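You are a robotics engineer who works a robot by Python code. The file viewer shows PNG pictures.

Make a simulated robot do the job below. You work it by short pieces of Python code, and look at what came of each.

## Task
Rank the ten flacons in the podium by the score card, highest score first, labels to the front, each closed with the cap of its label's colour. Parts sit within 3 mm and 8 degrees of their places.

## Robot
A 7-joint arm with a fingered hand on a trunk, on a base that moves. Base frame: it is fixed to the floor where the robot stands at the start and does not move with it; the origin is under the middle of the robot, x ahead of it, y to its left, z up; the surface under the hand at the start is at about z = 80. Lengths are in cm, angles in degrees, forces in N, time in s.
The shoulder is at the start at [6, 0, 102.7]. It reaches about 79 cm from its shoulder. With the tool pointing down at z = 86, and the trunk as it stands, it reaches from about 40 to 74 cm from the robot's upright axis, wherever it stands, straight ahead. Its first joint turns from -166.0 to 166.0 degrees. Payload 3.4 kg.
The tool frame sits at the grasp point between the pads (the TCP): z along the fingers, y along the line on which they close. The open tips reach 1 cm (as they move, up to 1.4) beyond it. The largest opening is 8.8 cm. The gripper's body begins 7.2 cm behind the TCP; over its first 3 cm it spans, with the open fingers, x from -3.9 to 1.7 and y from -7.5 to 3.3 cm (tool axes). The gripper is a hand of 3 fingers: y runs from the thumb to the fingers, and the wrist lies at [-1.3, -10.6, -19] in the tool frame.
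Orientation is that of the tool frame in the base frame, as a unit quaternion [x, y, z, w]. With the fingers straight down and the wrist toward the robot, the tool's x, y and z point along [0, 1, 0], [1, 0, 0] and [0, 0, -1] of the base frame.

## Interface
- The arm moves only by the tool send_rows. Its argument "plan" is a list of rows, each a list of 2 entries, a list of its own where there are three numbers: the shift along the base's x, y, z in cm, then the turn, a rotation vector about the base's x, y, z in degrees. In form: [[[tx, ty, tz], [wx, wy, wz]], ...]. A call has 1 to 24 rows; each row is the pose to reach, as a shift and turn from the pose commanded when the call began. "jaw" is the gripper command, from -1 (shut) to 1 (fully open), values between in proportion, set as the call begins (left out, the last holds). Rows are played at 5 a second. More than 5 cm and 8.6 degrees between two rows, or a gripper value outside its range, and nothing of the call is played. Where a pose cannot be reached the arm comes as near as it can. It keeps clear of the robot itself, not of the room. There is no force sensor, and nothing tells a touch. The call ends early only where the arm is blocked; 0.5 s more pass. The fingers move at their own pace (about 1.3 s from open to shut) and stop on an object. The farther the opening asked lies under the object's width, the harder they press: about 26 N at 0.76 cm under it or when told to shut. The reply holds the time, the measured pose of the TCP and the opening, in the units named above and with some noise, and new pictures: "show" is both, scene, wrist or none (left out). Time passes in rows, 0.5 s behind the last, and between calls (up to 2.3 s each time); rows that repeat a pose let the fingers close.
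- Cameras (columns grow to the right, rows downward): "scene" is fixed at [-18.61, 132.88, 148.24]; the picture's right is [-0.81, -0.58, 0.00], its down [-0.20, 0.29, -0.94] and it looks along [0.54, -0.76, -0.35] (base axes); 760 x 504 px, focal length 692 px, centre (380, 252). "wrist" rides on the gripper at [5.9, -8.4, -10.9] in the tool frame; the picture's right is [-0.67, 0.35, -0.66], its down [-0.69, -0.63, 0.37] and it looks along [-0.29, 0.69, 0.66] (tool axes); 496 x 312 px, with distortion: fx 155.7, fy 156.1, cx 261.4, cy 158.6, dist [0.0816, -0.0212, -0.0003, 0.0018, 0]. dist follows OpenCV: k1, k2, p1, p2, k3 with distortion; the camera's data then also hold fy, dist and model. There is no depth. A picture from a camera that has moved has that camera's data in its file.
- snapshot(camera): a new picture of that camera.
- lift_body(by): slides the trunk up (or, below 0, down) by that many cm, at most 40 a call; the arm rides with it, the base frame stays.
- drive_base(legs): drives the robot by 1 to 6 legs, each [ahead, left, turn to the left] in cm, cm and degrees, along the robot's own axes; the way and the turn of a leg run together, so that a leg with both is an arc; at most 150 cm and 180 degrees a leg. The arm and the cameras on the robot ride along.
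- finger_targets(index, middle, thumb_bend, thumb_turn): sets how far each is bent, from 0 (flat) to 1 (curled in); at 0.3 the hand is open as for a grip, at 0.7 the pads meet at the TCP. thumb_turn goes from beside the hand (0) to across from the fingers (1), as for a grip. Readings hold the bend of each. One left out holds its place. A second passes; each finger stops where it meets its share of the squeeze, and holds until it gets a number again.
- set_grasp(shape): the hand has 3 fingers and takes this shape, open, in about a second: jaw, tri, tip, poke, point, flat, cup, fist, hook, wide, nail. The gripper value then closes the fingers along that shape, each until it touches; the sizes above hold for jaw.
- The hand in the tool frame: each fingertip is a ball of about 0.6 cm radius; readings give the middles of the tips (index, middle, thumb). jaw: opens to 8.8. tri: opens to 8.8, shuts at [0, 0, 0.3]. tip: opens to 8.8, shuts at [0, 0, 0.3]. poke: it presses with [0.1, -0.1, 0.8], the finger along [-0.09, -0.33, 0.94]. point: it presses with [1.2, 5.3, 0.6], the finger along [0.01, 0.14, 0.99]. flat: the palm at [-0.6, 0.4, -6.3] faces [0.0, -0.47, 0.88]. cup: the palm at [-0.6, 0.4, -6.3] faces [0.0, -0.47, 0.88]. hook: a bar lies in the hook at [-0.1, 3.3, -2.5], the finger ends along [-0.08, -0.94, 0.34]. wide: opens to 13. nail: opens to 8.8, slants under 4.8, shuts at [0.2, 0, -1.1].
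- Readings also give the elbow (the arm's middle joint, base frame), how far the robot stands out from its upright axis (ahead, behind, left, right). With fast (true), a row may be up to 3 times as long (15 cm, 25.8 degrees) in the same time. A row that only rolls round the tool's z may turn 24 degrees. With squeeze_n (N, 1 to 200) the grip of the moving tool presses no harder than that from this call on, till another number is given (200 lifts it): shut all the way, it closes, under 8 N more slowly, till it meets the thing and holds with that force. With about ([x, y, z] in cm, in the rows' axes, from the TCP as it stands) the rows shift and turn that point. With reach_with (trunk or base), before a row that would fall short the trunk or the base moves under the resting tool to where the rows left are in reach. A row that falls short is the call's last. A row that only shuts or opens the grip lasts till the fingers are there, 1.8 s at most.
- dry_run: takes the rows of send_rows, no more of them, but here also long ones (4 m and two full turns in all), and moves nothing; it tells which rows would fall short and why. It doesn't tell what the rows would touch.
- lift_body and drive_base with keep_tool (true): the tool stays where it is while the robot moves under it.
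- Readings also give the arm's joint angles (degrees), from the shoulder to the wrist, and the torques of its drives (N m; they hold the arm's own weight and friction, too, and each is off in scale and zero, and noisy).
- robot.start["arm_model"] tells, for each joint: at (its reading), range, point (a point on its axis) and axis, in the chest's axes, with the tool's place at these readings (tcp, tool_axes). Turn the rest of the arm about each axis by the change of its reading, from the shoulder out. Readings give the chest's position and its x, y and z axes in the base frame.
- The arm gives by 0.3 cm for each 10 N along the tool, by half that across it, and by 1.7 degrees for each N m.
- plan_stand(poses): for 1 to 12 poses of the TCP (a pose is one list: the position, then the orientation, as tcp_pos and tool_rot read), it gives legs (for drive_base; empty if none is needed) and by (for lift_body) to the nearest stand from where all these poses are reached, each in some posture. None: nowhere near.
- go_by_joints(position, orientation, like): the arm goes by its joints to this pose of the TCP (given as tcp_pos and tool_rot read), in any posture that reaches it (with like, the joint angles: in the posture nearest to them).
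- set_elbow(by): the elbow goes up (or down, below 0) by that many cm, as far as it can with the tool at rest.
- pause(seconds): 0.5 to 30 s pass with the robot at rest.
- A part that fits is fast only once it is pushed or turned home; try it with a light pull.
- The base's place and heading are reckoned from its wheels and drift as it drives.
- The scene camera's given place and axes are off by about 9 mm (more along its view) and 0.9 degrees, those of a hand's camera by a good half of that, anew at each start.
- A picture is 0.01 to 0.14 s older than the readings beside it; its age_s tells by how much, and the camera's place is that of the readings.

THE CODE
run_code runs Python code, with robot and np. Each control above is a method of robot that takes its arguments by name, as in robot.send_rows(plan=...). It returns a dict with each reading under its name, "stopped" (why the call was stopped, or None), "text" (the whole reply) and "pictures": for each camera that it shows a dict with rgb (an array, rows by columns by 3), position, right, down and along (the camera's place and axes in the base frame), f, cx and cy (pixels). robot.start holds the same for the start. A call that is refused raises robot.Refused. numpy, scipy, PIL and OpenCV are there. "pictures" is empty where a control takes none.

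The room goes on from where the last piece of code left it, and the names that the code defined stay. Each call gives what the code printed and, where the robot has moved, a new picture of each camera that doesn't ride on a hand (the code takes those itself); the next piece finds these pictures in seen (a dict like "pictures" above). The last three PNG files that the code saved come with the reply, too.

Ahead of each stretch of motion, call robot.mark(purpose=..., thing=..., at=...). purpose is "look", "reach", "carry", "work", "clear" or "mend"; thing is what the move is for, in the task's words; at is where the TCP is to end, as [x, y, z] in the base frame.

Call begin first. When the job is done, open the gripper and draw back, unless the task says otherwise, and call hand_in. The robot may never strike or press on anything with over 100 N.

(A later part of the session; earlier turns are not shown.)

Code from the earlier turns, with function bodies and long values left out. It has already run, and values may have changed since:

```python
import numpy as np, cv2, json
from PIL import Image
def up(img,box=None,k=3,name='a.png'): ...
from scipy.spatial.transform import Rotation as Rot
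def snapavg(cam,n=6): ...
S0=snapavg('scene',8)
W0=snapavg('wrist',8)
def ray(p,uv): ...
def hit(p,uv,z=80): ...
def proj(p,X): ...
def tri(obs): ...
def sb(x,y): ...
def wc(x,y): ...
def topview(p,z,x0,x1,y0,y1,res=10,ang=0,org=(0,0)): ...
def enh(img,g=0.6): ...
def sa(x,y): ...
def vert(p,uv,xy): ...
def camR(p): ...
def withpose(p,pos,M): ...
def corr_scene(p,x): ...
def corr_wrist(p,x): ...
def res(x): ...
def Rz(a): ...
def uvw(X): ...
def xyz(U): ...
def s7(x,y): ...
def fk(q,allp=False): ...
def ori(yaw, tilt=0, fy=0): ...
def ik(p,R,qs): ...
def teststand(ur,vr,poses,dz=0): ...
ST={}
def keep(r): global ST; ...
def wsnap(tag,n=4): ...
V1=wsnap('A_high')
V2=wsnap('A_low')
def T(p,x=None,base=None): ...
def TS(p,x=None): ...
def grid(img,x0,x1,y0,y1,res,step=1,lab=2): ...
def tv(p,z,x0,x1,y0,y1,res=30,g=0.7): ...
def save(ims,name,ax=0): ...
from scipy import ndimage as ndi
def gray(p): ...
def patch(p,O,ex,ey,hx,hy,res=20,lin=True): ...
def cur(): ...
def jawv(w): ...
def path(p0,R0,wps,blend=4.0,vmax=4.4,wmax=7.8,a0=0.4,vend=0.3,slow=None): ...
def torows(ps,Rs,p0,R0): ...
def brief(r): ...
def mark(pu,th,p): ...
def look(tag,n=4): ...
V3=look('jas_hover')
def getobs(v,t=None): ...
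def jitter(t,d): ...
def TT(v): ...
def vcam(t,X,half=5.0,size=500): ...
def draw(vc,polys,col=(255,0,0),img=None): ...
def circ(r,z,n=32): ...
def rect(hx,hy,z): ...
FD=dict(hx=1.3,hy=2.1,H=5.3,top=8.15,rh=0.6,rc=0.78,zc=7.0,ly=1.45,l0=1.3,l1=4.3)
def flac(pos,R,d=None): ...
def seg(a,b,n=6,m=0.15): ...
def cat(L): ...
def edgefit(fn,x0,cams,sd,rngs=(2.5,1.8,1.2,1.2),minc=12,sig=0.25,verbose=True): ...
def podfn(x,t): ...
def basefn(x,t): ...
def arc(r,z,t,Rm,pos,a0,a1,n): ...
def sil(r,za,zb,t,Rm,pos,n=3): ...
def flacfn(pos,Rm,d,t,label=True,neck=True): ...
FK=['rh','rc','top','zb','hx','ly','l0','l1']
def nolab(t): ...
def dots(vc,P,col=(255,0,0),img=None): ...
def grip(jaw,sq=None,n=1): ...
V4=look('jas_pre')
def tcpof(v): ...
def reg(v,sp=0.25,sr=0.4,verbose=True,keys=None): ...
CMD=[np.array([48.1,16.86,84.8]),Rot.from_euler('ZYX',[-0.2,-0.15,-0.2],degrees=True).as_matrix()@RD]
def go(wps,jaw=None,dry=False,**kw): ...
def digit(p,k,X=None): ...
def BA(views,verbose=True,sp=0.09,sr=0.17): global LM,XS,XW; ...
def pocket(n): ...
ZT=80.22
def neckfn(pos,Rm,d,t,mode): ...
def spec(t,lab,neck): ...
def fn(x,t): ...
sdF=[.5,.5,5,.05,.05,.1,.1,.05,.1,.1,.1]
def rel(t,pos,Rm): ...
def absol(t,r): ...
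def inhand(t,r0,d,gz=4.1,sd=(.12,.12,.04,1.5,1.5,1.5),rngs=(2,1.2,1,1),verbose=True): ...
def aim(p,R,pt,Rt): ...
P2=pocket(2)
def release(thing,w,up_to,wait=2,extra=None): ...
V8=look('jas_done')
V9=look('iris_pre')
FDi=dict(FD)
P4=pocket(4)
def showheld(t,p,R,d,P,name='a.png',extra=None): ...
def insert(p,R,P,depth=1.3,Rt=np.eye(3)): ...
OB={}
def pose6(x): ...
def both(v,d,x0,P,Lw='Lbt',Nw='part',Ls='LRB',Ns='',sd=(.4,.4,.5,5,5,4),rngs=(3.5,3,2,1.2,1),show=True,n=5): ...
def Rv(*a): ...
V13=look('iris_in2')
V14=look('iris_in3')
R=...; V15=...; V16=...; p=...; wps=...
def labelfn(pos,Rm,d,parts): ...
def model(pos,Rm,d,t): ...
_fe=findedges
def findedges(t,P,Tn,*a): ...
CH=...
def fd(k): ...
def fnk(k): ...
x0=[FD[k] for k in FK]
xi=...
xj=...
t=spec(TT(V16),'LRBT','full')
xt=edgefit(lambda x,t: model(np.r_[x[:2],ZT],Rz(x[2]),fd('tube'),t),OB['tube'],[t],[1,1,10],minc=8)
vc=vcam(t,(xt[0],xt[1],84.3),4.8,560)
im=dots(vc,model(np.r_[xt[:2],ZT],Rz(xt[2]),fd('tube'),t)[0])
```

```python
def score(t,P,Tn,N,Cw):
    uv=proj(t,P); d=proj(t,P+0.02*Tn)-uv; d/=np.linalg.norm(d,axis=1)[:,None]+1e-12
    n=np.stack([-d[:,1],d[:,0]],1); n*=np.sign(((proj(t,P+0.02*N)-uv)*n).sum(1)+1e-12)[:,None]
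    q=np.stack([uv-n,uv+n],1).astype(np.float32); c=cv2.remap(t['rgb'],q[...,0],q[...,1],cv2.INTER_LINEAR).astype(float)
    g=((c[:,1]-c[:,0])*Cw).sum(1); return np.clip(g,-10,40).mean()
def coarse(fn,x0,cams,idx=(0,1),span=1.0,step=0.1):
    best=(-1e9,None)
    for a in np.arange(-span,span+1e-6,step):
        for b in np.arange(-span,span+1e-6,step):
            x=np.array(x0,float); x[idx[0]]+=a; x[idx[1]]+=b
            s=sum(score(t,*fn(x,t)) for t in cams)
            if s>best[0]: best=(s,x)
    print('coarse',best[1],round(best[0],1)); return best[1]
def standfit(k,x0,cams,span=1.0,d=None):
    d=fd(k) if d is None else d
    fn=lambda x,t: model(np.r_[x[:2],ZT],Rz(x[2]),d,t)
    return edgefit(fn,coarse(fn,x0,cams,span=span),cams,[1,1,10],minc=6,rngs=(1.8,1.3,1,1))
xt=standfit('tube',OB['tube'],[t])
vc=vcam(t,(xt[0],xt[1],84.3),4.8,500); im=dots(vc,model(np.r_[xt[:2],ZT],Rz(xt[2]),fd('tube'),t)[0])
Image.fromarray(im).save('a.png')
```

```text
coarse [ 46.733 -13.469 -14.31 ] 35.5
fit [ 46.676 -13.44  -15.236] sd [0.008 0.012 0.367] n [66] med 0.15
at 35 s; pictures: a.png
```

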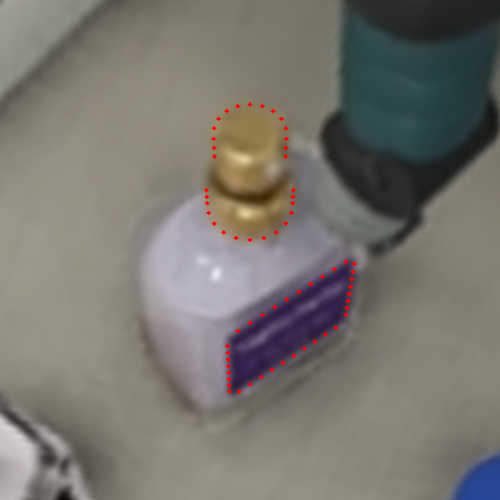

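```python
def tiltR(su,sv,k=1.0,au=7,av=4): return Rv(-sv*av*k,su*au*k,0)
def hoverpose(p,R,P,su,sv,h=0.95): return aim(p,R,P+[-0.1*su,-0.1*sv,h],tiltR(su,sv))
def play(poses,**a):
    rows=torows([q[0] for q in poses],[q[1] for q in poses],CMD[0],CMD[1])
    r=keep(robot.send_rows(plan=rows,**a)); brief(r)
    if r['stopped'] or 'short' in r['text']: print(r['text']); CMD[0],CMD[1]=cur()
    else: CMD[0],CMD[1]=np.array(poses[-1][0]),poses[-1][1]
    return r
def insert2(p,R,P,su,sv,depth=1.35):
    st=[(-0.1,0.5,1),(-0.1,0.15,1),(-0.08,0.04,1),(0.05,0.03,1),(0.09,-0.02,1),(0.07,-0.22,0.85),(0.03,-0.6,0.55),(0.01,-1.05,0.2),(0,-depth,0)]
    return play([aim(p,R,P+[o*su,o*sv,h],tiltR(su,sv,k)) for o,h,k in st])
off=CMD[0]-tcpof(V16)[0]
GT=np.r_[xt[:2]+off[:2],84.45]+Rz(xt[2])@[0.2,0.12,0]
go([(GT+[0,0,3.5],ori(xt[2])),(GT,None)],vmax=3,blend=2,vend=0.25)
V17=look('tube_pre'); V17['jit']=np.zeros(6); t=spec(TT(V17),'Lbu','part')
xt2=standfit('tube',np.r_[xt[:2],xt[2]],[t],0.4); print('rel',np.r_[xt2[:2],ZT]-tcpof(V17)[0])
pt=np.r_[xt2[:2],ZT]; rt=rel(t,pt,Rz(xt2[2]))
vc=vcam(t,pt+[0,0,3.3],4.8,600); im0=dots(vc,model(pt,Rz(xt2[2]),fd('tube'),t)[0])
grip(-1,14)
P1=pocket(1); h=hoverpose(pt+CMD[0]-tcpof(V17)[0],Rz(xt2[2]),P1,-1,-1)
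wps=[(CMD[0]+[0,0,8.5],None),((52,6,96),None),(h[0]+[-9,-1,2.2],h[1]),(h[0]+[0,0,1.8],None),h]
go(wps,dry=True); mark('carry','Tuberose flacon',P1+[0.2,0.1,2.9]); go(wps,blend=5)
V18=look('tube_over'); reg(V18); print(ST['fingertips'])
t=spec(TT(V18),'Lbt','part'); p,R=inhand(t,rt,fd('tube')); print(p-P1,np.degrees(Rot.from_matrix(R).as_rotvec()))
showheld(t,p,R,fd('tube'),P1,extra=im0)
```

```text
t 36.7 tcp [ 46.762 -13.461  84.49 ] ypr [-15.425  -0.055   0.101] w 5.16 q [21.7, 2.9, -22.8, 124.7, 45.0, 25.9, -65.1] trunk [-41.0, 18.0]
  ! ["joints allow a turn about the tool's z of: [10.0, -180.0]"]
coarse [ 46.676 -13.44  -15.236] 37.6
fit [ 46.635 -13.46  -15.164] sd [0.008 0.011 0.37 ] n [38] med 0.08
rel [-0.165 -0.106 -4.34 ]
t 38.6 tcp [ 46.759 -13.452  84.46 ] ypr [-15.426  -0.109   0.201] w 2.27 q [21.7, 2.9, -22.8, 124.8, 45.1, 25.9, -65.1] trunk [-41.0, 18.0]
  ! ["joints allow a turn about the tool's z of: [10.0, -180.0]"]
  tips [[0.51, 1.48, 0.32], [-0.93, 1.6, 0.27], [-0.01, -1.89, 0.22]] bend [0.62, 0.61, 0.58, 1.0]
18 rows; every row is in reach
t 43.7 tcp [71.521 33.917 94.51 ] ypr [-0.522 -6.821  4.124] w 2.12 q [-7.1, 40.9, 33.2, 59.3, -49.5, 49.1, 48.9] trunk [-41.0, 18.0]
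  ! ["joints allow a turn about the tool's z of: [30.0, -60.0]"]
tube_over jit [ 0.106  0.068 -0.024 -0.017  0.219 -0.07 ] sd [0.129 0.085 0.093 0.283 0.401 0.168] ['t1', 'f1', 't2'] rms 1.42
[[0.45, 1.48, 0.34], [-0.93, 1.59, 0.27], [-0.01, -1.89, 0.22]]
fit [ 0.071 -0.039  0.013  0.486  1.078  0.419] sd [0.035 0.024 0.044 0.452 0.328 0.779] n [34] med 0.08
[-0.031  0.109  1.135] [ 4.507 -5.573  0.382]
at 44 s; pictures: scene, a.png
```

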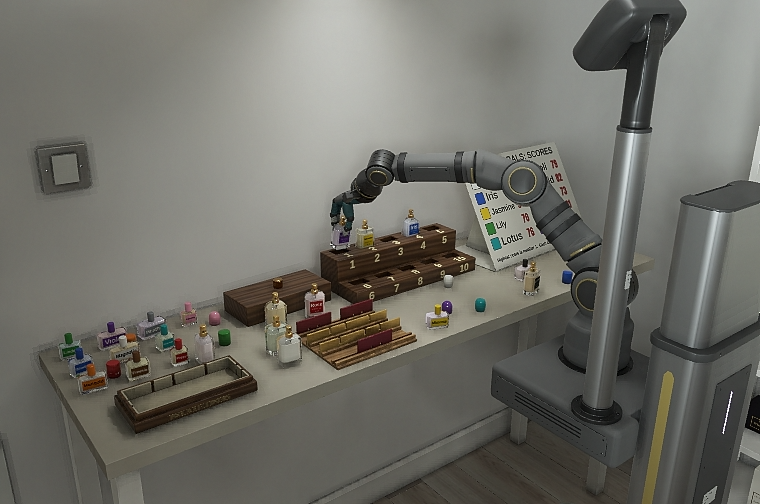

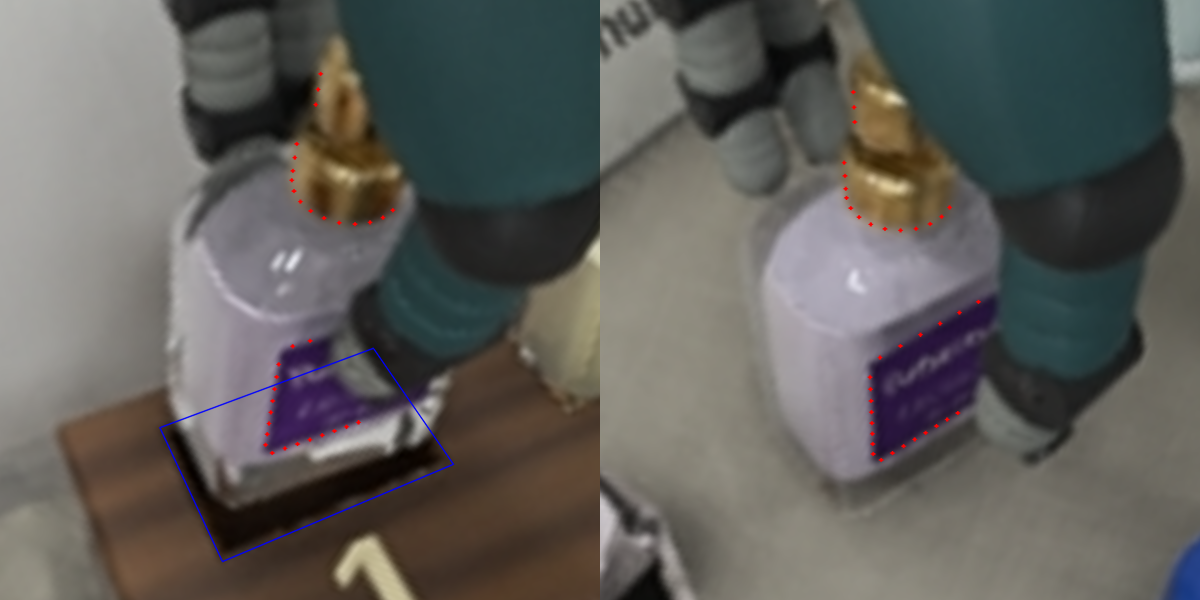

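```python
def x6(p,R): return np.r_[p,np.degrees(Rot.from_matrix(R).as_rotvec())]
def heldfit(v,r0,d,P,Lw='Lbt',Nw='part',Ls='LRB',sd=(.12,.12,.1,1.5,1.5,1.5),gz=4.1,show=True,rngs=(2,1.3,1,1),name='a.png',scene=True):
    t=spec(TT(v),Lw,Nw); S=snapavg('scene',5); ts=spec(TS(S),Ls,'')
    p0,R0_=absol(t,r0); g=p0+R0_@[0,0,gz]
    def pose(x):
        R=Rv(*x[3:6])@R0_; return g+x[:3]-R@[0,0,gz],R
    def fn(x,c):
        p,R=pose(x)
        if c is ts: p=p+x[6]*camR(ts)[:,0]+x[7]*camR(ts)[:,1]
        return model(p,R,d,c)
    x=edgefit(fn,np.zeros(8),[t,ts] if scene else [t],list(sd)+[0.05,0.04],rngs=rngs,minc=6)
    p,R=pose(x); print('foot',p-P,'rot',np.degrees(Rot.from_matrix(R).as_rotvec()))
    if show:
        vs=vcam(ts,P+[0,0,3],5.5,480); ims=dots(vs,model(p,R,d,spec(ts,'LRB','full'))[0]); ims=draw(vs,[rect(1.58,2.34,0)+P],(0,0,255),ims)
        vc=vcam(t,p+[0,0,3.0],4.8,480); im=dots(vc,model(p,R,d,t)[0]); im=draw(vc,[rect(1.58,2.34,0)+P],(0,0,255),im)
        Image.fromarray(np.hstack([im,ims])).save(name)
    return p,R
p,R=heldfit(V18,rt,fd('tube'),P1); print(CMD[0])
if np.abs(p-P1-[0,0.1,1.1]).max()<0.2:
    insert2(p,R,P1,-1,-1)
    V19=look('tube_in'); reg(V19); print(ST['fingertips'],ST['joint torques'])
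    p,R=heldfit(V19,rt,fd('tube'),P1,sd=(.2,.2,.2,3,3,2),name='b.png')
```

```text
fit [ 0.002 -0.006  0.106  0.244  0.74   0.406  0.013 -0.004] sd [0.047 0.026 0.061 0.412 0.353 0.673 0.024 0.036] n [34, 26] med 0.11
foot [-0.076  0.124  1.23 ] rot [ 4.264 -5.911  0.395]
[71.651 33.893 94.439]
t 46.1 tcp [72.107 33.955 92.04 ] ypr [-0.637 -0.944 -0.26 ] w 2.13 q [-12.4, 50.9, 32.5, 44.1, -48.9, 59.8, 41.7] trunk [-41.0, 18.0]
  ! ["joints allow a turn about the tool's z of: [20.0, -50.0]"]
tube_in jit [ 0.095  0.035  0.067  0.09  -0.069 -0.473] sd [0.103 0.065 0.125 0.349 0.382 0.159] ['t1', 't2'] rms 0.12
[[0.45, 1.48, 0.34], [-0.93, 1.59, 0.27], [-0.01, -1.89, 0.22]] [-0.19, -12.24, 1.22, -5.61, -0.19, -0.31, 0.01]
fit [ 0.029  0.013  0.112  0.985  0.833  1.186  0.009 -0.   ] sd [0.041 0.032 0.062 0.556 0.383 0.763 0.02  0.037] n [34, 25] med 0.09
foot [ 0.181 -0.008 -1.33 ] rot [0.606 0.037 0.352]
at 46 s; pictures: scene, a.png, b.png
```

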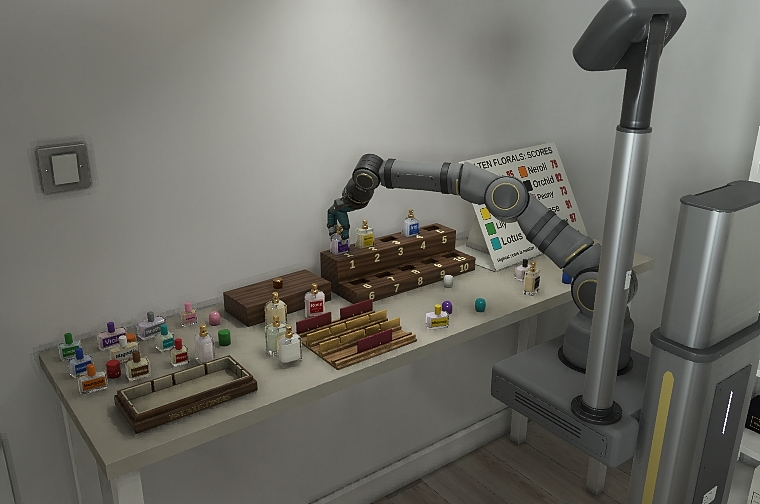

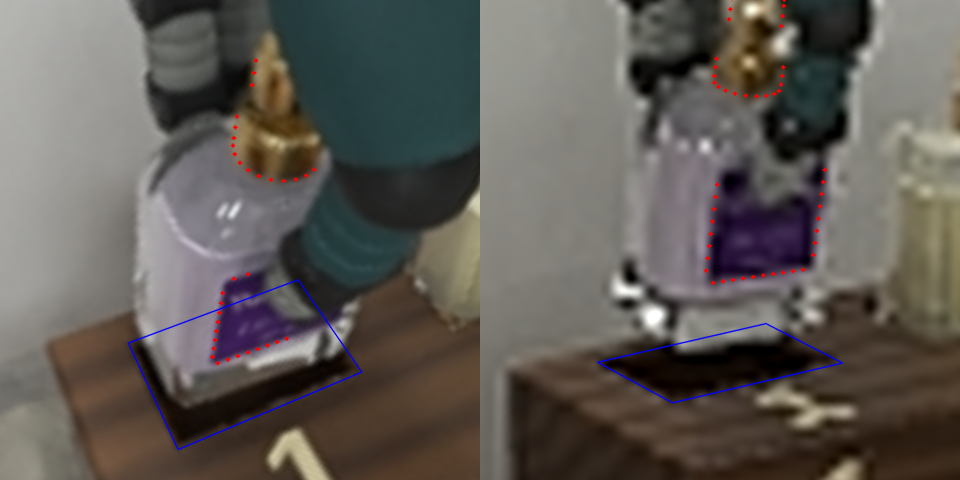

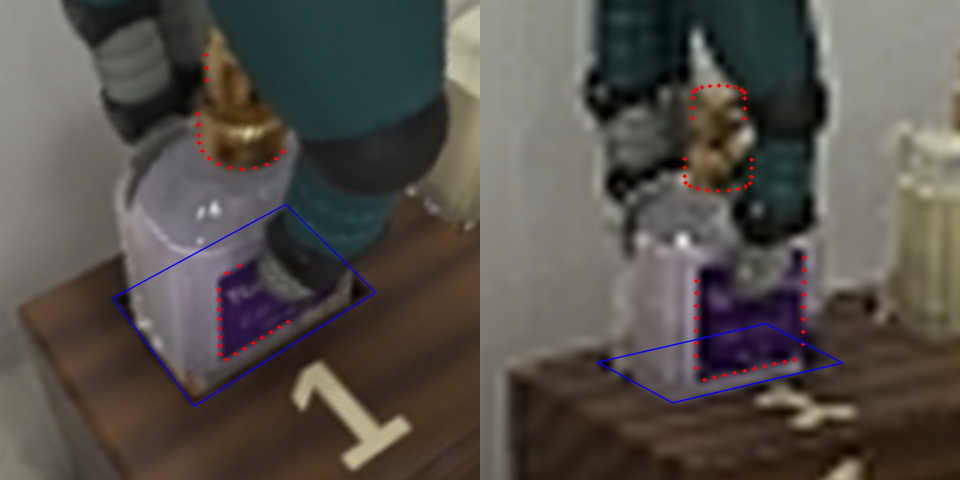

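```python
def release(thing,w,up_to,wait=2,R=None,dxy=(0,0)):
    p0,R0_=CMD[0].copy(),CMD[1].copy(); tgt=np.r_[p0[:2]+dxy,up_to]
    mark('clear',thing,tgt)
    ps,Rs=path(p0,R0_,[(tgt,R)],vmax=3.0,a0=0.25,vend=0.5)
    return play([(p0,R0_)]*wait+list(zip(ps,Rs)),jaw=jawv(w))
_pocket=pocket
def pocket(n): return _pocket(n)+[0.05,-0.02,0]
def gpose(o,yaw,z=84.4,tilt=0,c=(-0.15,-0.2)):
    R=ori(yaw,tilt,o[2]); return np.r_[o[:2],z]-R@[c[0],c[1],0],R
go([(np.r_[CMD[0][:2],97.4],ori(0,6))],dry=True)
release('Tuberose flacon',5.2,97.4,R=ori(0,6))
V20=look('tube_done'); reg(V20)
x=edgefit(lambda x,t: model(x[:3],Rz(x[3]),fd('tube'),t),np.r_[P1-[0,0,1.35],0],[spec(TT(V20),'LRBT','full')],[.2,.2,.1,2],minc=8); print(x[:3]-P1)
G=gpose([40.87,-0.78,18],90)
wps=[((58,24,97.5),ori(35)),(G[0]+[1,2,9],ori(100)),(G[0]+[0,0,6.3],G[1])]
go(wps,dry=True)
```

```text
3 rows; every row is in reach
t 49.0 tcp [72.064 34.056 97.47 ] ypr [-0.256 -5.889  0.1  ] w 5.1 q [-13.0, 46.3, 32.1, 43.2, -49.0, 60.1, 40.8] trunk [-41.0, 18.0]
  ! ["joints allow a turn about the tool's z of: [20.0, -50.0]"]
tube_done jit [ 0.194 -0.065 -0.022  0.091 -0.128 -0.315] sd [0.136 0.1   0.124 0.334 0.396 0.153] ['t1', 't2'] rms 0.13
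fit [72.091 33.89  87.844 -0.475] sd [0.025 0.019 0.046 0.336] n [66] med 0.11
[ 0.141 -0.06  -1.322]
17 rows; every row is in reach
at 49 s; pictures: scene
```

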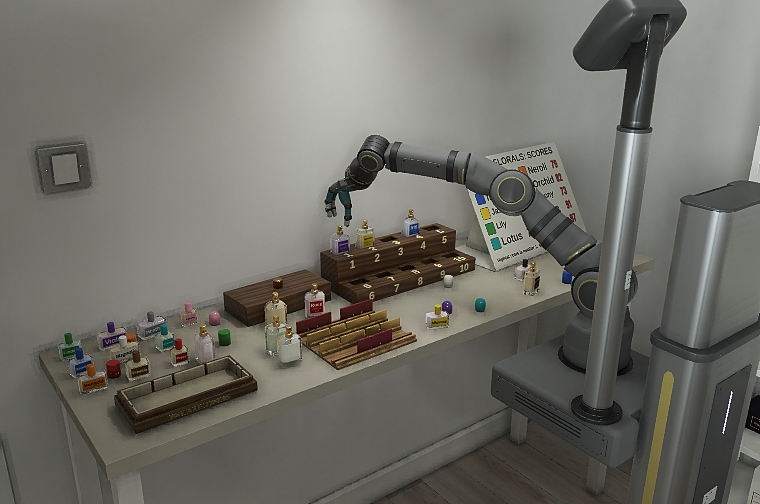

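```python
mark('reach','Orchid flacon',G[0]); go(wps,jaw=jawv(6.5),blend=6)
V21=look('orchid_hover'); t=spec(TT(V21),'LRBT','full'); print(tcpof(V21)[0],CMD[0],ST['fingertips'])
xo=standfit('orchid',[40.87,-0.78,18],[t])
vc=vcam(t,(xo[0],xo[1],84.3),4.8,560); Image.fromarray(dots(vc,model(np.r_[xo[:2],ZT],Rz(xo[2]),fd('orchid'),t)[0])).save('a.png')
up(V21['rgb'],None,2.2,'b.png')
```

```text
t 53.8 tcp [40.605 -0.65  90.78 ] ypr [107.844   0.114   0.23 ] w 6.39 q [98.5, 54.7, 97.1, 104.2, -18.0, 94.6, -100.0] trunk [-41.0, 18.0]
  ! ["joints allow a turn about the tool's z of: [80.0, -80.0]"]
[40.603 -0.687 90.896] [40.666 -0.636 90.7  ] [[0.54, 3.82, 0.3], [-1.04, 3.97, 0.27], [0.0, -3.91, 0.18]]
coarse [40.77 -0.68 18.  ] 35.0
fit [40.737 -0.694 17.444] sd [0.007 0.014 0.433] n [66] med 0.14
at 54 s; pictures: scene, a.png, b.png
```

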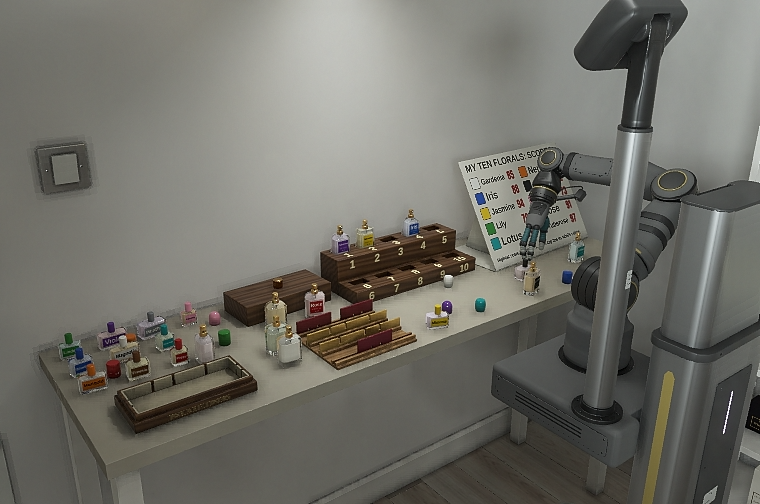

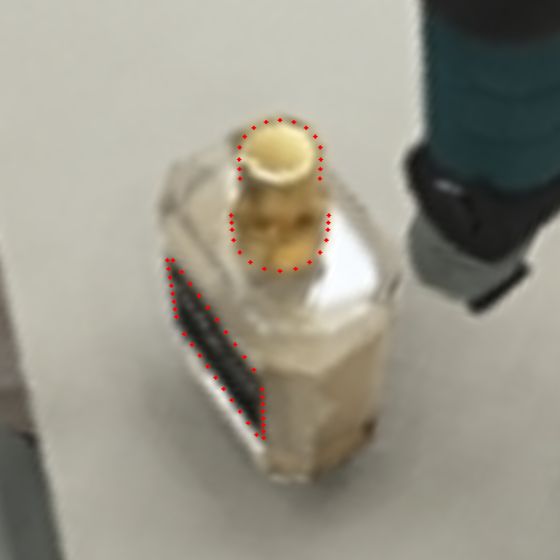

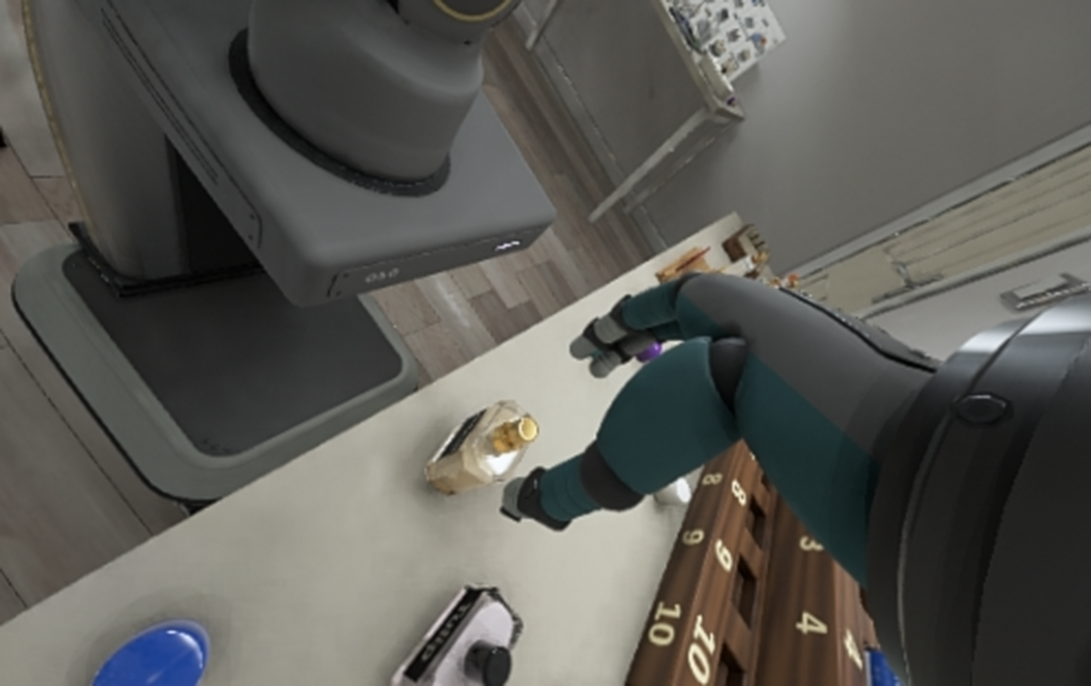

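```python
off=CMD[0]-tcpof(V21)[0]
G=gpose(np.r_[xo[:2]+off[:2],xo[2]],90,84.3,c=(-0.2,-0.15))
go([(G[0]+[0,0,3.5],G[1]),G],vmax=3,blend=2,vend=0.25)
V22=look('orchid_pre'); t=spec(TT(V22),'LRBT','part')
xo2=standfit('orchid',xo,[t],0.4); po=np.r_[xo2[:2],ZT]; print('rel tool',tcpof(V22)[1].T@(po-tcpof(V22)[0])); ro=rel(t,po,Rz(xo2[2]))
vc=vcam(t,po+[0,0,3.3],4.8,600); im0=dots(vc,model(po,Rz(xo2[2]),fd('orchid'),t)[0])
grip(-1,14)
V23=look('orchid_grip'); t=spec(TT(V23),'LRBT','part'); p,R=inhand(t,ro,fd('orchid'),sd=(.2,.2,.04,2,2,3)); print(p-po,x6(p,R)[3:],ST['elbow'])
vc=vcam(t,po+[0,0,3.3],4.8,600); Image.fromarray(np.hstack([im0,dots(vc,model(p,R,fd('orchid'),t)[0])])).save('a.png')
```

```text
t 55.3 tcp [40.528 -0.538 84.27 ] ypr [107.5     0.115   0.229] w 6.39 q [97.8, 58.4, 89.8, 110.3, -23.6, 86.2, -102.4] trunk [-41.0, 18.0]
  ! ["joints allow a turn about the tool's z of: [100.0, -100.0]"]
coarse [40.837 -0.494 17.444] 32.9
fit [40.816 -0.527 17.149] sd [0.005 0.012 0.284] n [50] med 0.07
rel tool [-0.167 -0.08   4.174]
t 57.1 tcp [40.528 -0.538 84.27 ] ypr [107.5     0.115   0.229] w 3.72 q [97.8, 58.4, 89.8, 110.3, -23.6, 86.2, -102.4] trunk [-41.0, 18.0]
  ! ["joints allow a turn about the tool's z of: [100.0, -100.0]"]
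  tips [[0.57, 2.42, 0.32], [-0.84, 2.52, 0.37], [0.03, -2.5, 0.24]] bend [0.53, 0.53, 0.52, 1.0]
fit [-0.031  0.159  0.012 -0.86   0.108  0.394] sd [0.009 0.042 0.044 0.588 0.32  0.329] n [43] med 0.09
[-0.05   0.099  0.014] [-0.82   0.239 17.543] [9.93, -16.13, 107.64]
at 57 s; pictures: scene, a.png
```

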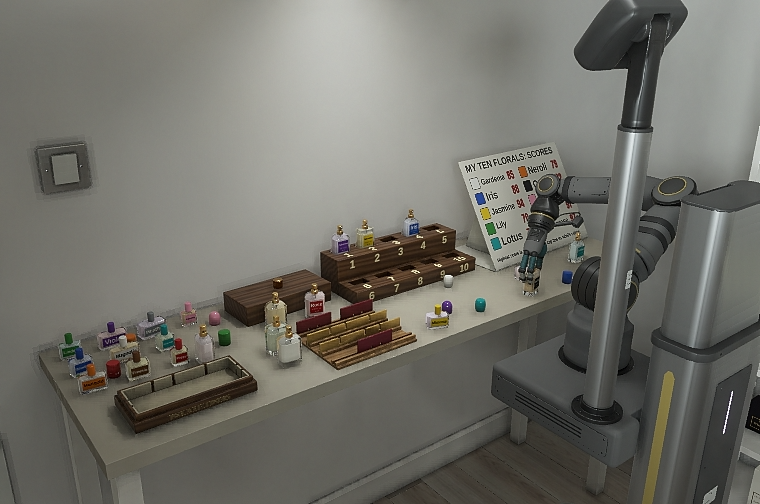

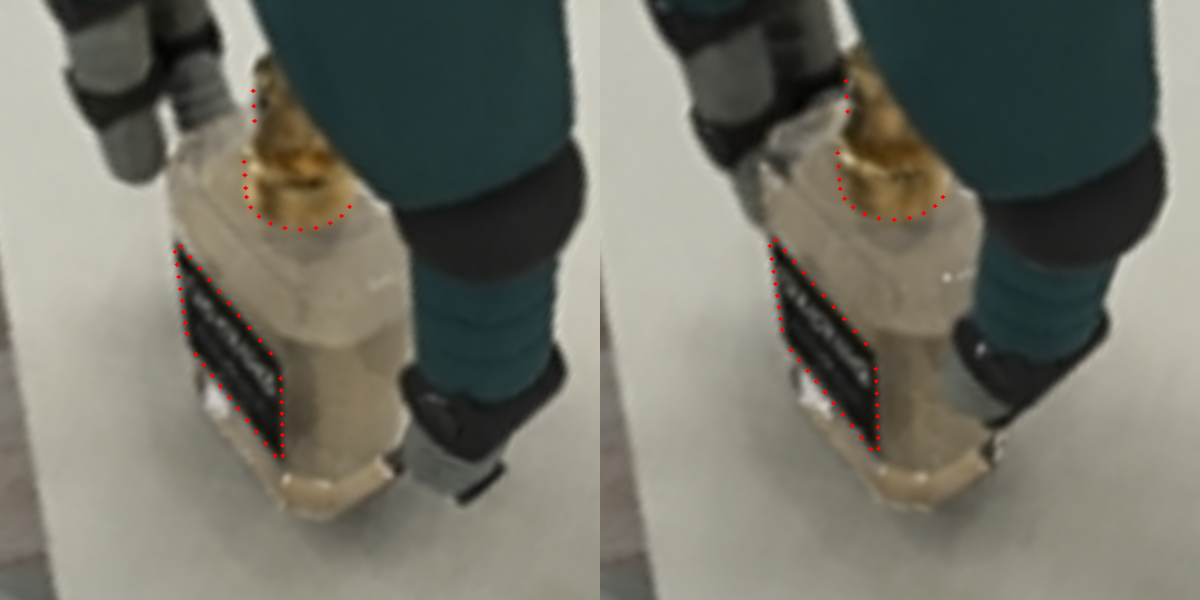

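```python
ro=rel(t,p,R)
P6=pocket(6); h=hoverpose(p+CMD[0]-tcpof(V23)[0],R,P6,-1,-1)
wps=[(CMD[0]+[0,0,6.5],None),((52,22,92),None),(h[0]+[-4,-2,2.6],h[1]),(h[0]+[0,0,1.8],None),h]
go(wps,dry=True); mark('carry','Orchid flacon',P6+[-0.2,0.1,2.8]); go(wps,blend=5); print(ST['elbow'],ST['fingertips'])
V24=look('orchid_over'); reg(V24)
p,R=heldfit(V24,ro,fd('orchid'),P6,Lw='LRBT',Ls='LRBT'); print(CMD[0],tcpof(V24)[0])
up(V24['rgb'],None,2.2,'b.png')
```

```text
14 rows; every row is in reach
t 61.4 tcp [63.835 33.653 88.72 ] ypr [90.148 -4.678 -7.061] w 3.57 q [20.1, 57.9, 68.0, 64.1, -18.2, 59.1, -66.0] trunk [-41.0, 18.0]
  ! ["joints allow a turn about the tool's z of: [170.0, -20.0]"]
[35.88, -6.15, 106.72] [[0.62, 2.42, 0.26], [-0.98, 2.46, 0.31], [0.03, -2.5, 0.24]]
orchid_over jit [ 0.151  0.016 -0.018 -0.005 -0.084 -0.043] sd [0.104 0.088 0.079 0.345 0.389 0.145] ['t6', 't7'] rms 0.02
fit [-0.012 -0.067 -0.002  0.431  0.976 -0.632 -0.016  0.001] sd [0.022 0.036 0.037 0.555 0.244 0.47  0.037 0.031] n [42, 36] med 0.12
foot [ 0.302 -0.016  0.99 ] rot [ 4.475 -6.001 -0.885]
[63.656 33.678 88.828] [63.766 33.588 88.883]
at 61 s; pictures: scene, a.png, b.png
```

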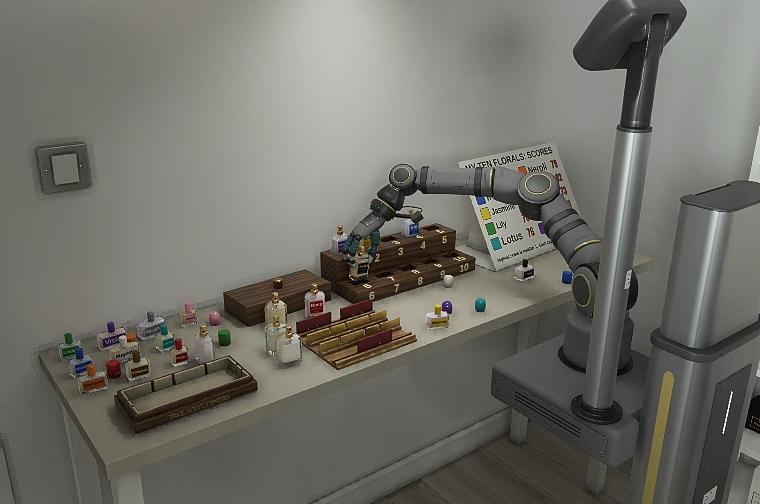

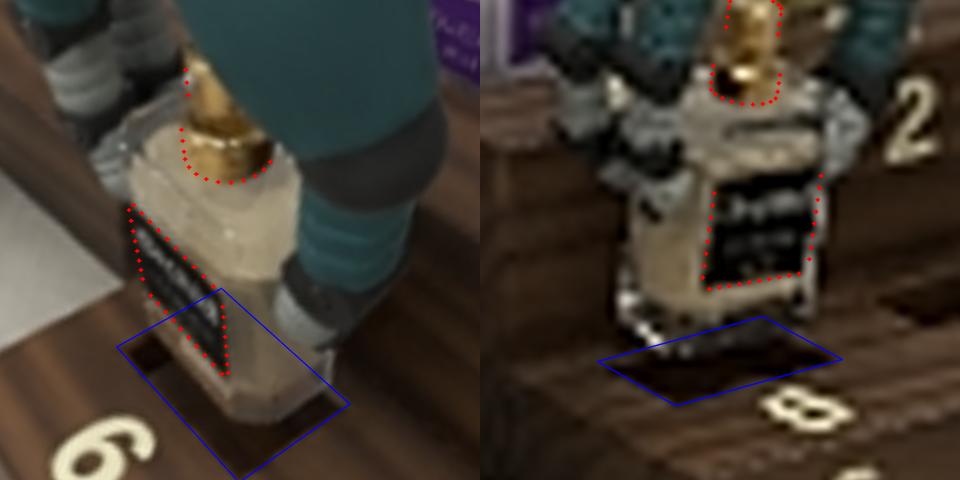

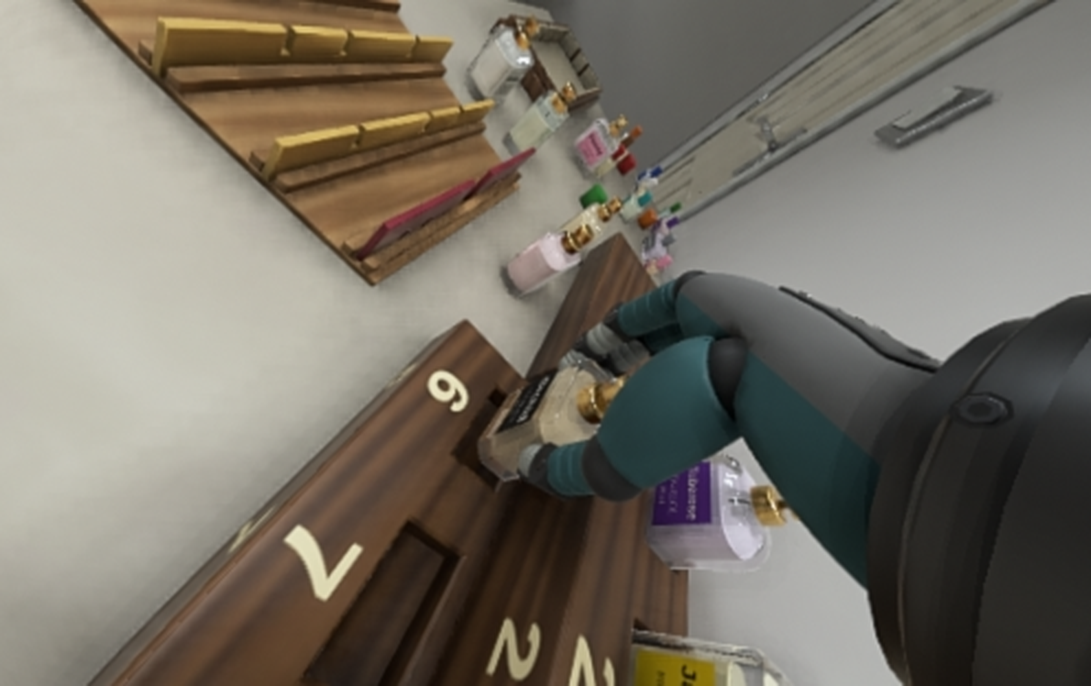

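```python
insert2(p,R,P6-[0.02,0,0],-1,-1)
V25=look('orchid_in'); reg(V25); print(ST['fingertips'],ST['joint torques'])
p,R=heldfit(V25,ro,fd('orchid'),P6,Lw='LRBT',Ls='LRBT',sd=(.2,.2,.2,3,3,2))
```

```text
t 63.7 tcp [63.816 34.077 86.57 ] ypr [90.933 -0.085 -1.378] w 3.54 q [12.0, 61.7, 63.4, 53.8, -19.8, 67.7, -64.2] trunk [-41.0, 18.0]
  ! ["joints allow a turn about the tool's z of: [160.0, -10.0]"]
orchid_in jit [ 0.154 -0.001 -0.042 -0.016 -0.078 -0.064] sd [0.097 0.087 0.066 0.357 0.391 0.13 ] ['t6', 't7'] rms 0.02
[[0.62, 2.42, 0.26], [-0.9, 2.47, 0.27], [0.03, -2.5, 0.24]] [0.01, -11.74, 3.42, -3.77, 0.44, -0.2, 0.12]
fit [ 0.004 -0.07   0.03   2.717 -0.761  1.611  0.03   0.026] sd [0.028 0.049 0.066 0.73  0.314 0.433 0.05  0.058] n [46, 34] med 0.15
foot [-0.02   0.181 -1.238] rot [ 2.212 -2.034  2.43 ]
at 64 s; pictures: scene, a.png
```

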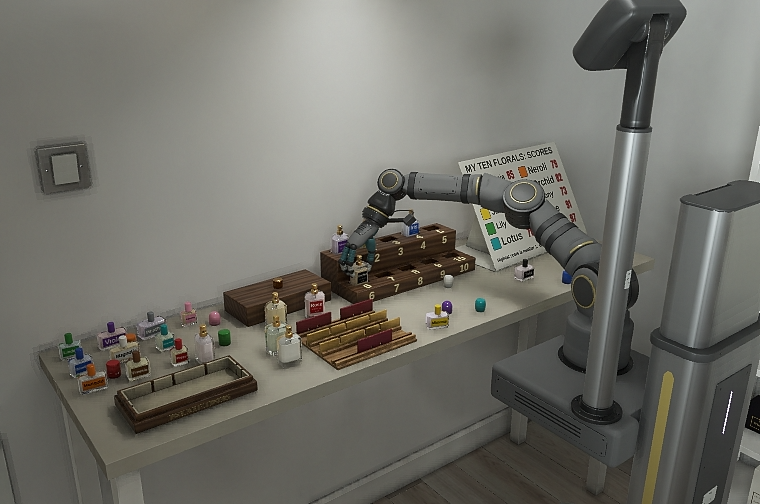

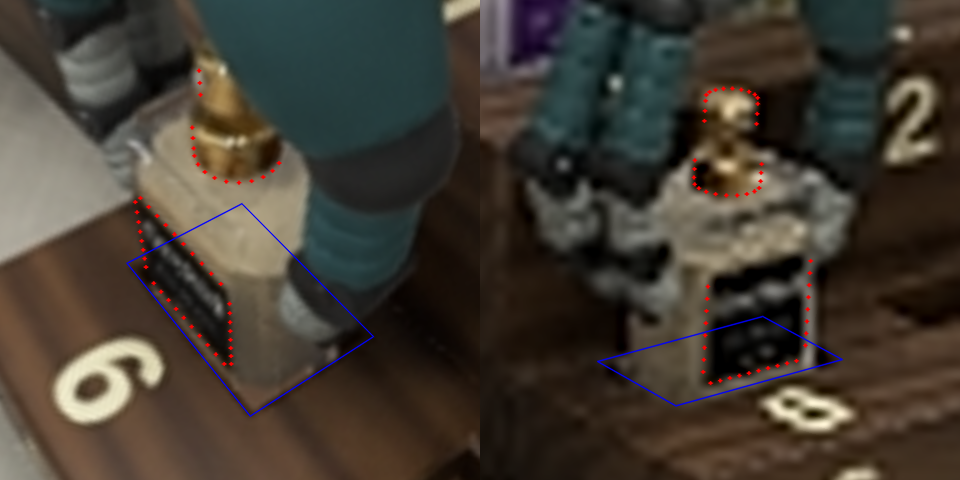

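```python
release('Orchid flacon',6.2,92.2,R=ori(90,5))
V26=look('orchid_done'); reg(V26)
x=edgefit(lambda x,t: model(x[:3],Rz(x[3]),fd('orchid'),t),np.r_[P6-[0,0,1.35],0],[spec(TT(V26),'LRT','full')],[.2,.2,.05,2],minc=8); print(x[:3]-P6); SEAT={6:x[:3]}
ts=TS(S0); CP={'purple':(44.9,22.9),'teal':(41.0,16.4),'white':(55.5,13.0),'blue':(39.9,-13.5),'yellow':(39.9,-27.3),'black':(41.9,-37.5),'pink':(70.6,67.6),'green':(61.3,69.8),'red':(62.1,92),'orange':(71,85.6)}
a=np.hstack([vcam(ts,(*CP[k],81.7),2.6,150)['rgb'] for k in CP])
b=np.hstack([vcam(TT(v),(*CP[k],81.7),2.6,250)['rgb'] for v,k in ((V3,'purple'),(V9,'purple'),(V4,'teal'),(V3,'white'),(V17,'blue'),(V17,'yellow'))])
c=np.hstack([vcam(TT(v),(*CP[k],81.7),2.6,250)['rgb'] for v,k in ((V2,'purple'),(V22,'purple'),(V22,'teal'),(V22,'white'),(V16,'yellow'),(V17,'black'))])
save([a,b,c],'a.png')
```

```text
t 66.4 tcp [63.832 33.862 92.19 ] ypr [90.222  0.297 -4.913] w 6.35 q [12.1, 55.9, 64.4, 52.3, -19.0, 70.1, -62.5] trunk [-41.0, 18.0]
  ! ["joints allow a turn about the tool's z of: [150.0, -10.0]"]
orchid_done jit [ 0.124 -0.038 -0.025 -0.009 -0.092 -0.249] sd [0.126 0.116 0.072 0.341 0.374 0.146] ['t6', 't7'] rms 0.08
fit [64.204 33.957 82.445  0.981] sd [0.02  0.028 0.043 0.395] n [50] med 0.13
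[-0.036  0.027 -1.339]
at 66 s; pictures: scene, a.png
```

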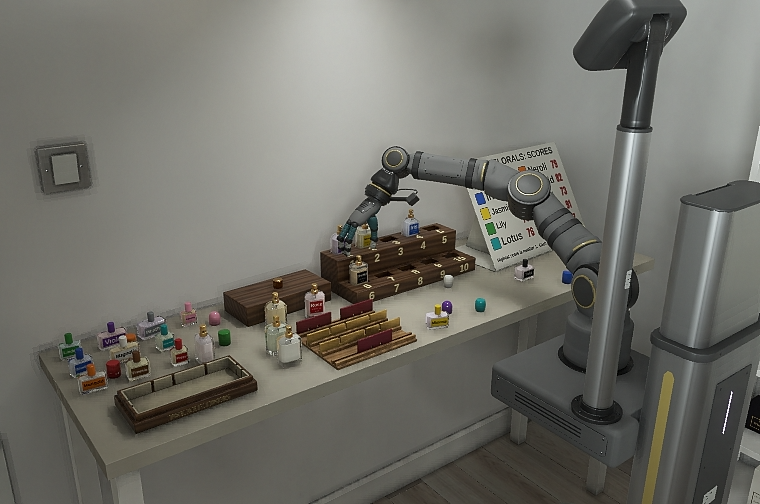

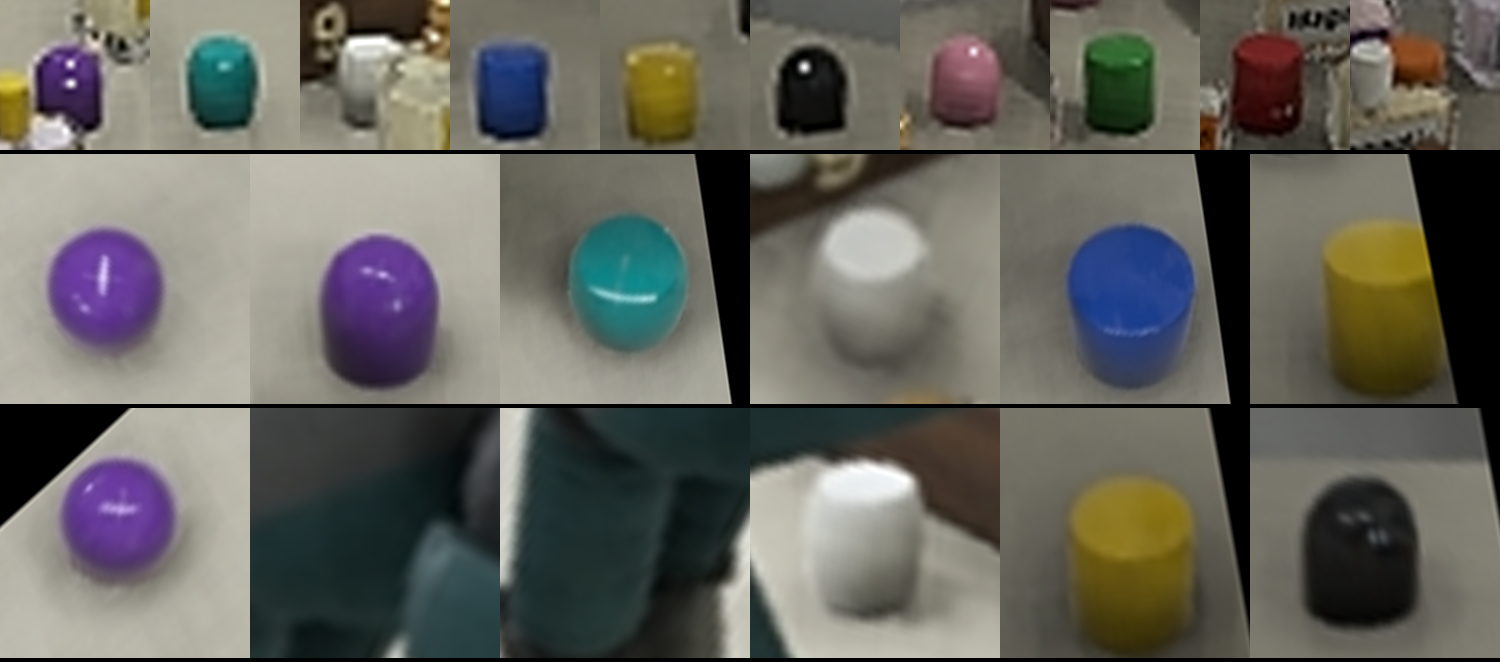

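```python
CT={'purple':'dome','black':'dome','pink':'dome','teal':'bar','white':'bar','blue':'cyl','yellow':'cyl','green':'cyl','red':'cyl','orange':'cyl'}
CC={'purple':(-.2,1,-.4),'black':(.4,.4,.3),'pink':(-.7,1,0),'teal':(1,-.3,-.3),'white':(-.3,-.3,-.4),'blue':(1,0,-.8),'yellow':(-.6,-.2,1),'green':(.8,-.8,.5),'red':(-.7,.9,.3),'orange':(-.8,.2,.8)}
CD={'cyl':[1.2,2.9,0.1],'dome':[1.2,2.9,1.1],'bar':[1.2,2.9,0.2]}
def capsup(ty,d,nr,nz):
    """support point (r,z) of the profile for outward normal (nr,nz)"""
    R,H,k=d
    if ty=='bar':
        z=np.linspace(0,H,121); r=R-k*((z-H/2)/(H/2))**2
    else:
        a=np.linspace(0,np.pi/2,46); kr=R if ty=='dome' else k
        r=np.r_[R,R-kr+kr*np.cos(a)]; z=np.r_[0,H-k+k*np.sin(a)]
    i=np.argmax(nr[:,None]*r+nz[:,None]*z,1); return r[i],z[i]
def capmodel(pos,Rm,k,t,d=None,angs=None):
    ty=CT[k]; d=CD[ty] if d is None else d
    angs=t.get('A',np.arange(0,360,10)) if angs is None else angs   # 0 = image right, 90 = up
    c=Rm.T@(t['position']-pos); a=np.array([0,0,d[1]/2])-c; a/=np.linalg.norm(a)
    r=np.cross(a,[0,0,1.]); r/=np.linalg.norm(r); u=np.cross(r,a)
    th=np.radians(angs); N0=np.cos(th)[:,None]*r+np.sin(th)[:,None]*u; N=N0.copy()
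    for it in range(3):
        nr=np.hypot(N[:,0],N[:,1]); rr,zz=capsup(ty,d,nr,N[:,2]); P=np.c_[N[:,:2]/nr[:,None]*rr[:,None],zz]
        V=P-c; N=N0-a*((N0*V).sum(1)/(V@a))[:,None]; N/=np.linalg.norm(N,axis=1)[:,None]
    Tn=np.cross(N,V); Tn/=np.linalg.norm(Tn,axis=1)[:,None]
    for sgn,zs in t.get('S',((1,(0.5,0.9,1.3,1.7)),(-1,(0.5,0.9,1.3,1.7)))):
        if ty=='bar' or np.hypot(c[0],c[1])<3: break
        b=np.arctan2(-c[1],-c[0])-sgn*(np.pi/2+np.arcsin(d[0]/np.hypot(c[0],c[1]))); n=np.array([np.cos(b),np.sin(b),0])
        P=np.vstack([P]+[n*d[0]+[0,0,z] for z in zs]); N=np.vstack([N]+[n]*len(zs)); Tn=np.vstack([Tn]+[[0,0,1.]]*len(zs))
    return P@Rm.T+pos,Tn@Rm.T,N@Rm.T,np.tile(CC[k],(len(P),1))
def capfit(k,x0,cams,free=False,span=0.8):
    f0=lambda x,t: capmodel(np.r_[x[:2],ZT],np.eye(3),k,t)
    x=coarse(f0,x0,cams,span=span)
    if free: return edgefit(lambda x,t: capmodel(np.r_[x[:2],ZT],np.eye(3),k,t,x[2:5]),np.r_[x,CD[CT[k]]],cams,[1,1,.1,.2,.1],minc=5,rngs=(2,1.5,1.2,1))
    return edgefit(f0,x,cams,[1,1],minc=5,rngs=(2,1.5,1.2,1))
res_={}
for k,vs in (('purple',(V2,V3,V4,V9)),('teal',(V1,V2,V3,V4)),('blue',(V16,V17)),('yellow',(V16,)),('black',(V16,V17))):
    cams=[TT(v) for v in vs]; print(k); res_[k]=capfit(k,CP[k],cams,True)
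ims=[]
for v,k in ((V9,'purple'),(V4,'teal'),(V17,'blue'),(V16,'yellow'),(V17,'black')):
    x=res_[k]; t=TT(v); vc=vcam(t,(x[0],x[1],81.7),2.4,300); ims.append(dots(vc,capmodel(np.r_[x[:2],ZT],np.eye(3),k,t,x[2:5])[0]))
Image.fromarray(np.hstack(ims)).save('a.png')
```

```text
purple
coarse [44.7 23.3] 117.5
fit [44.683 23.277  1.2    2.656  1.205] sd [0.005 0.004 0.005 0.033 0.074] n [38, 44, 43, 44] med 0.2
teal
coarse [40.9 16.5] 138.5
fit [40.904 16.51   1.156  2.595  0.159] sd [0.005 0.008 0.006 0.039 0.013] n [36, 36, 36, 36] med 0.18
blue
coarse [ 39.8 -12.8] 59.9
fit [ 39.819 -12.82    1.19    2.823   0.114] sd [0.005 0.013 0.009 0.072 0.093] n [41, 44] med 0.15
yellow
coarse [ 39.8 -26.5] 27.7
fit [ 39.77  -26.425   1.167   2.75    0.131] sd [0.008 0.027 0.012 0.067 0.1  ] n [44] med 0.1
black
coarse [ 42.2 -37.1] 80.0
fit [ 42.21  -37.233   1.168   2.744   1.223] sd [0.009 0.032 0.012 0.025 0.103] n [44, 44] med 0.15
at 66 s; pictures: a.png
```

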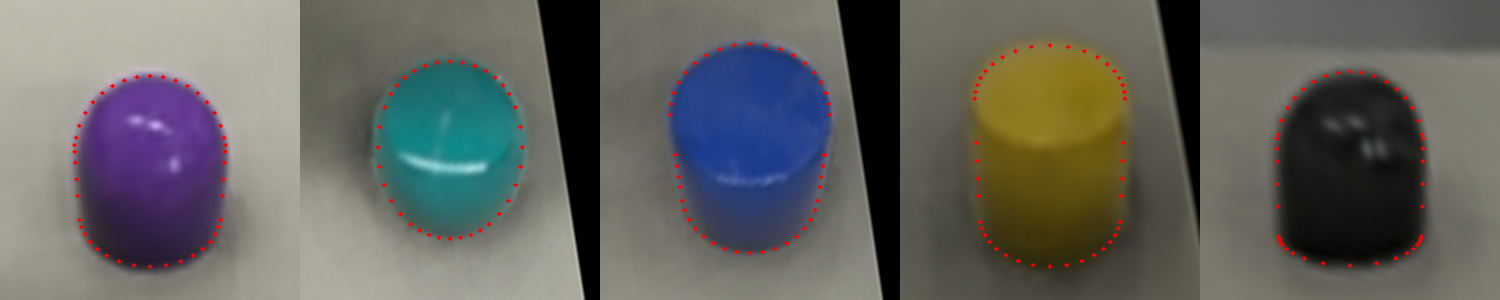

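```python
CD.update(cyl=[1.19,2.8,0.1],dome=[1.19,2.75,1.2],bar=[1.19,2.7,0.17])
def cpose(xy,yaw,h=1.4,c=(-0.15,-0.1)):
    R=ori(yaw); return np.r_[xy[:2],ZT+h+0.3]-R@[c[0],c[1],0],R
G=cpose([39.82,-12.92],15)
wps=[((50,10,92.5),ori(55)),(G[0]+[0.5,1,8],ori(17)),(G[0]+[0,0,3.5],G[1]),G]
go(wps,dry=True); mark('reach','blue cap',G[0]); go(wps,jaw=jawv(4.8),blend=5,vend=0.2); print(ST['elbow'],ST['fingertips'])
V27=look('blue_pre')
def cs(t,A=None,S=None):
    t=dict(t)
    if A is not None: t['A']=np.array(A)
    if S is not None: t['S']=S
    return t
t=TT(V27); x=capfit('blue',[39.82,-12.9],[t],span=0.5); pc=np.r_[x,ZT]; print('rel tool',tcpof(V27)[1].T@(pc-tcpof(V27)[0]))
vc=vcam(t,pc+[0,0,1.4],3.5,560); Image.fromarray(dots(vc,capmodel(pc,np.eye(3),'blue',t)[0])).save('a.png')
```

```text
16 rows; every row is in reach
t 70.9 tcp [ 39.89  -12.881  81.88 ] ypr [15.069  0.165  0.159] w 4.72 q [134.7, 42.6, 88.7, 126.4, -15.0, 36.6, -56.9] trunk [-41.0, 18.0]
  ! ["joints allow a turn about the tool's z of: [40.0, -160.0]"]
[2.04, -5.9, 112.97] [[0.53, 2.97, 0.38], [-0.88, 3.03, 0.25], [0.0, -3.06, 0.33]]
coarse [ 39.72 -12.9 ] 30.1
fit [ 39.671 -12.919] sd [0.014 0.01 ] n [43] med 0.34
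rel tool [-0.083 -0.127  1.707]
at 71 s; pictures: scene, a.png
```

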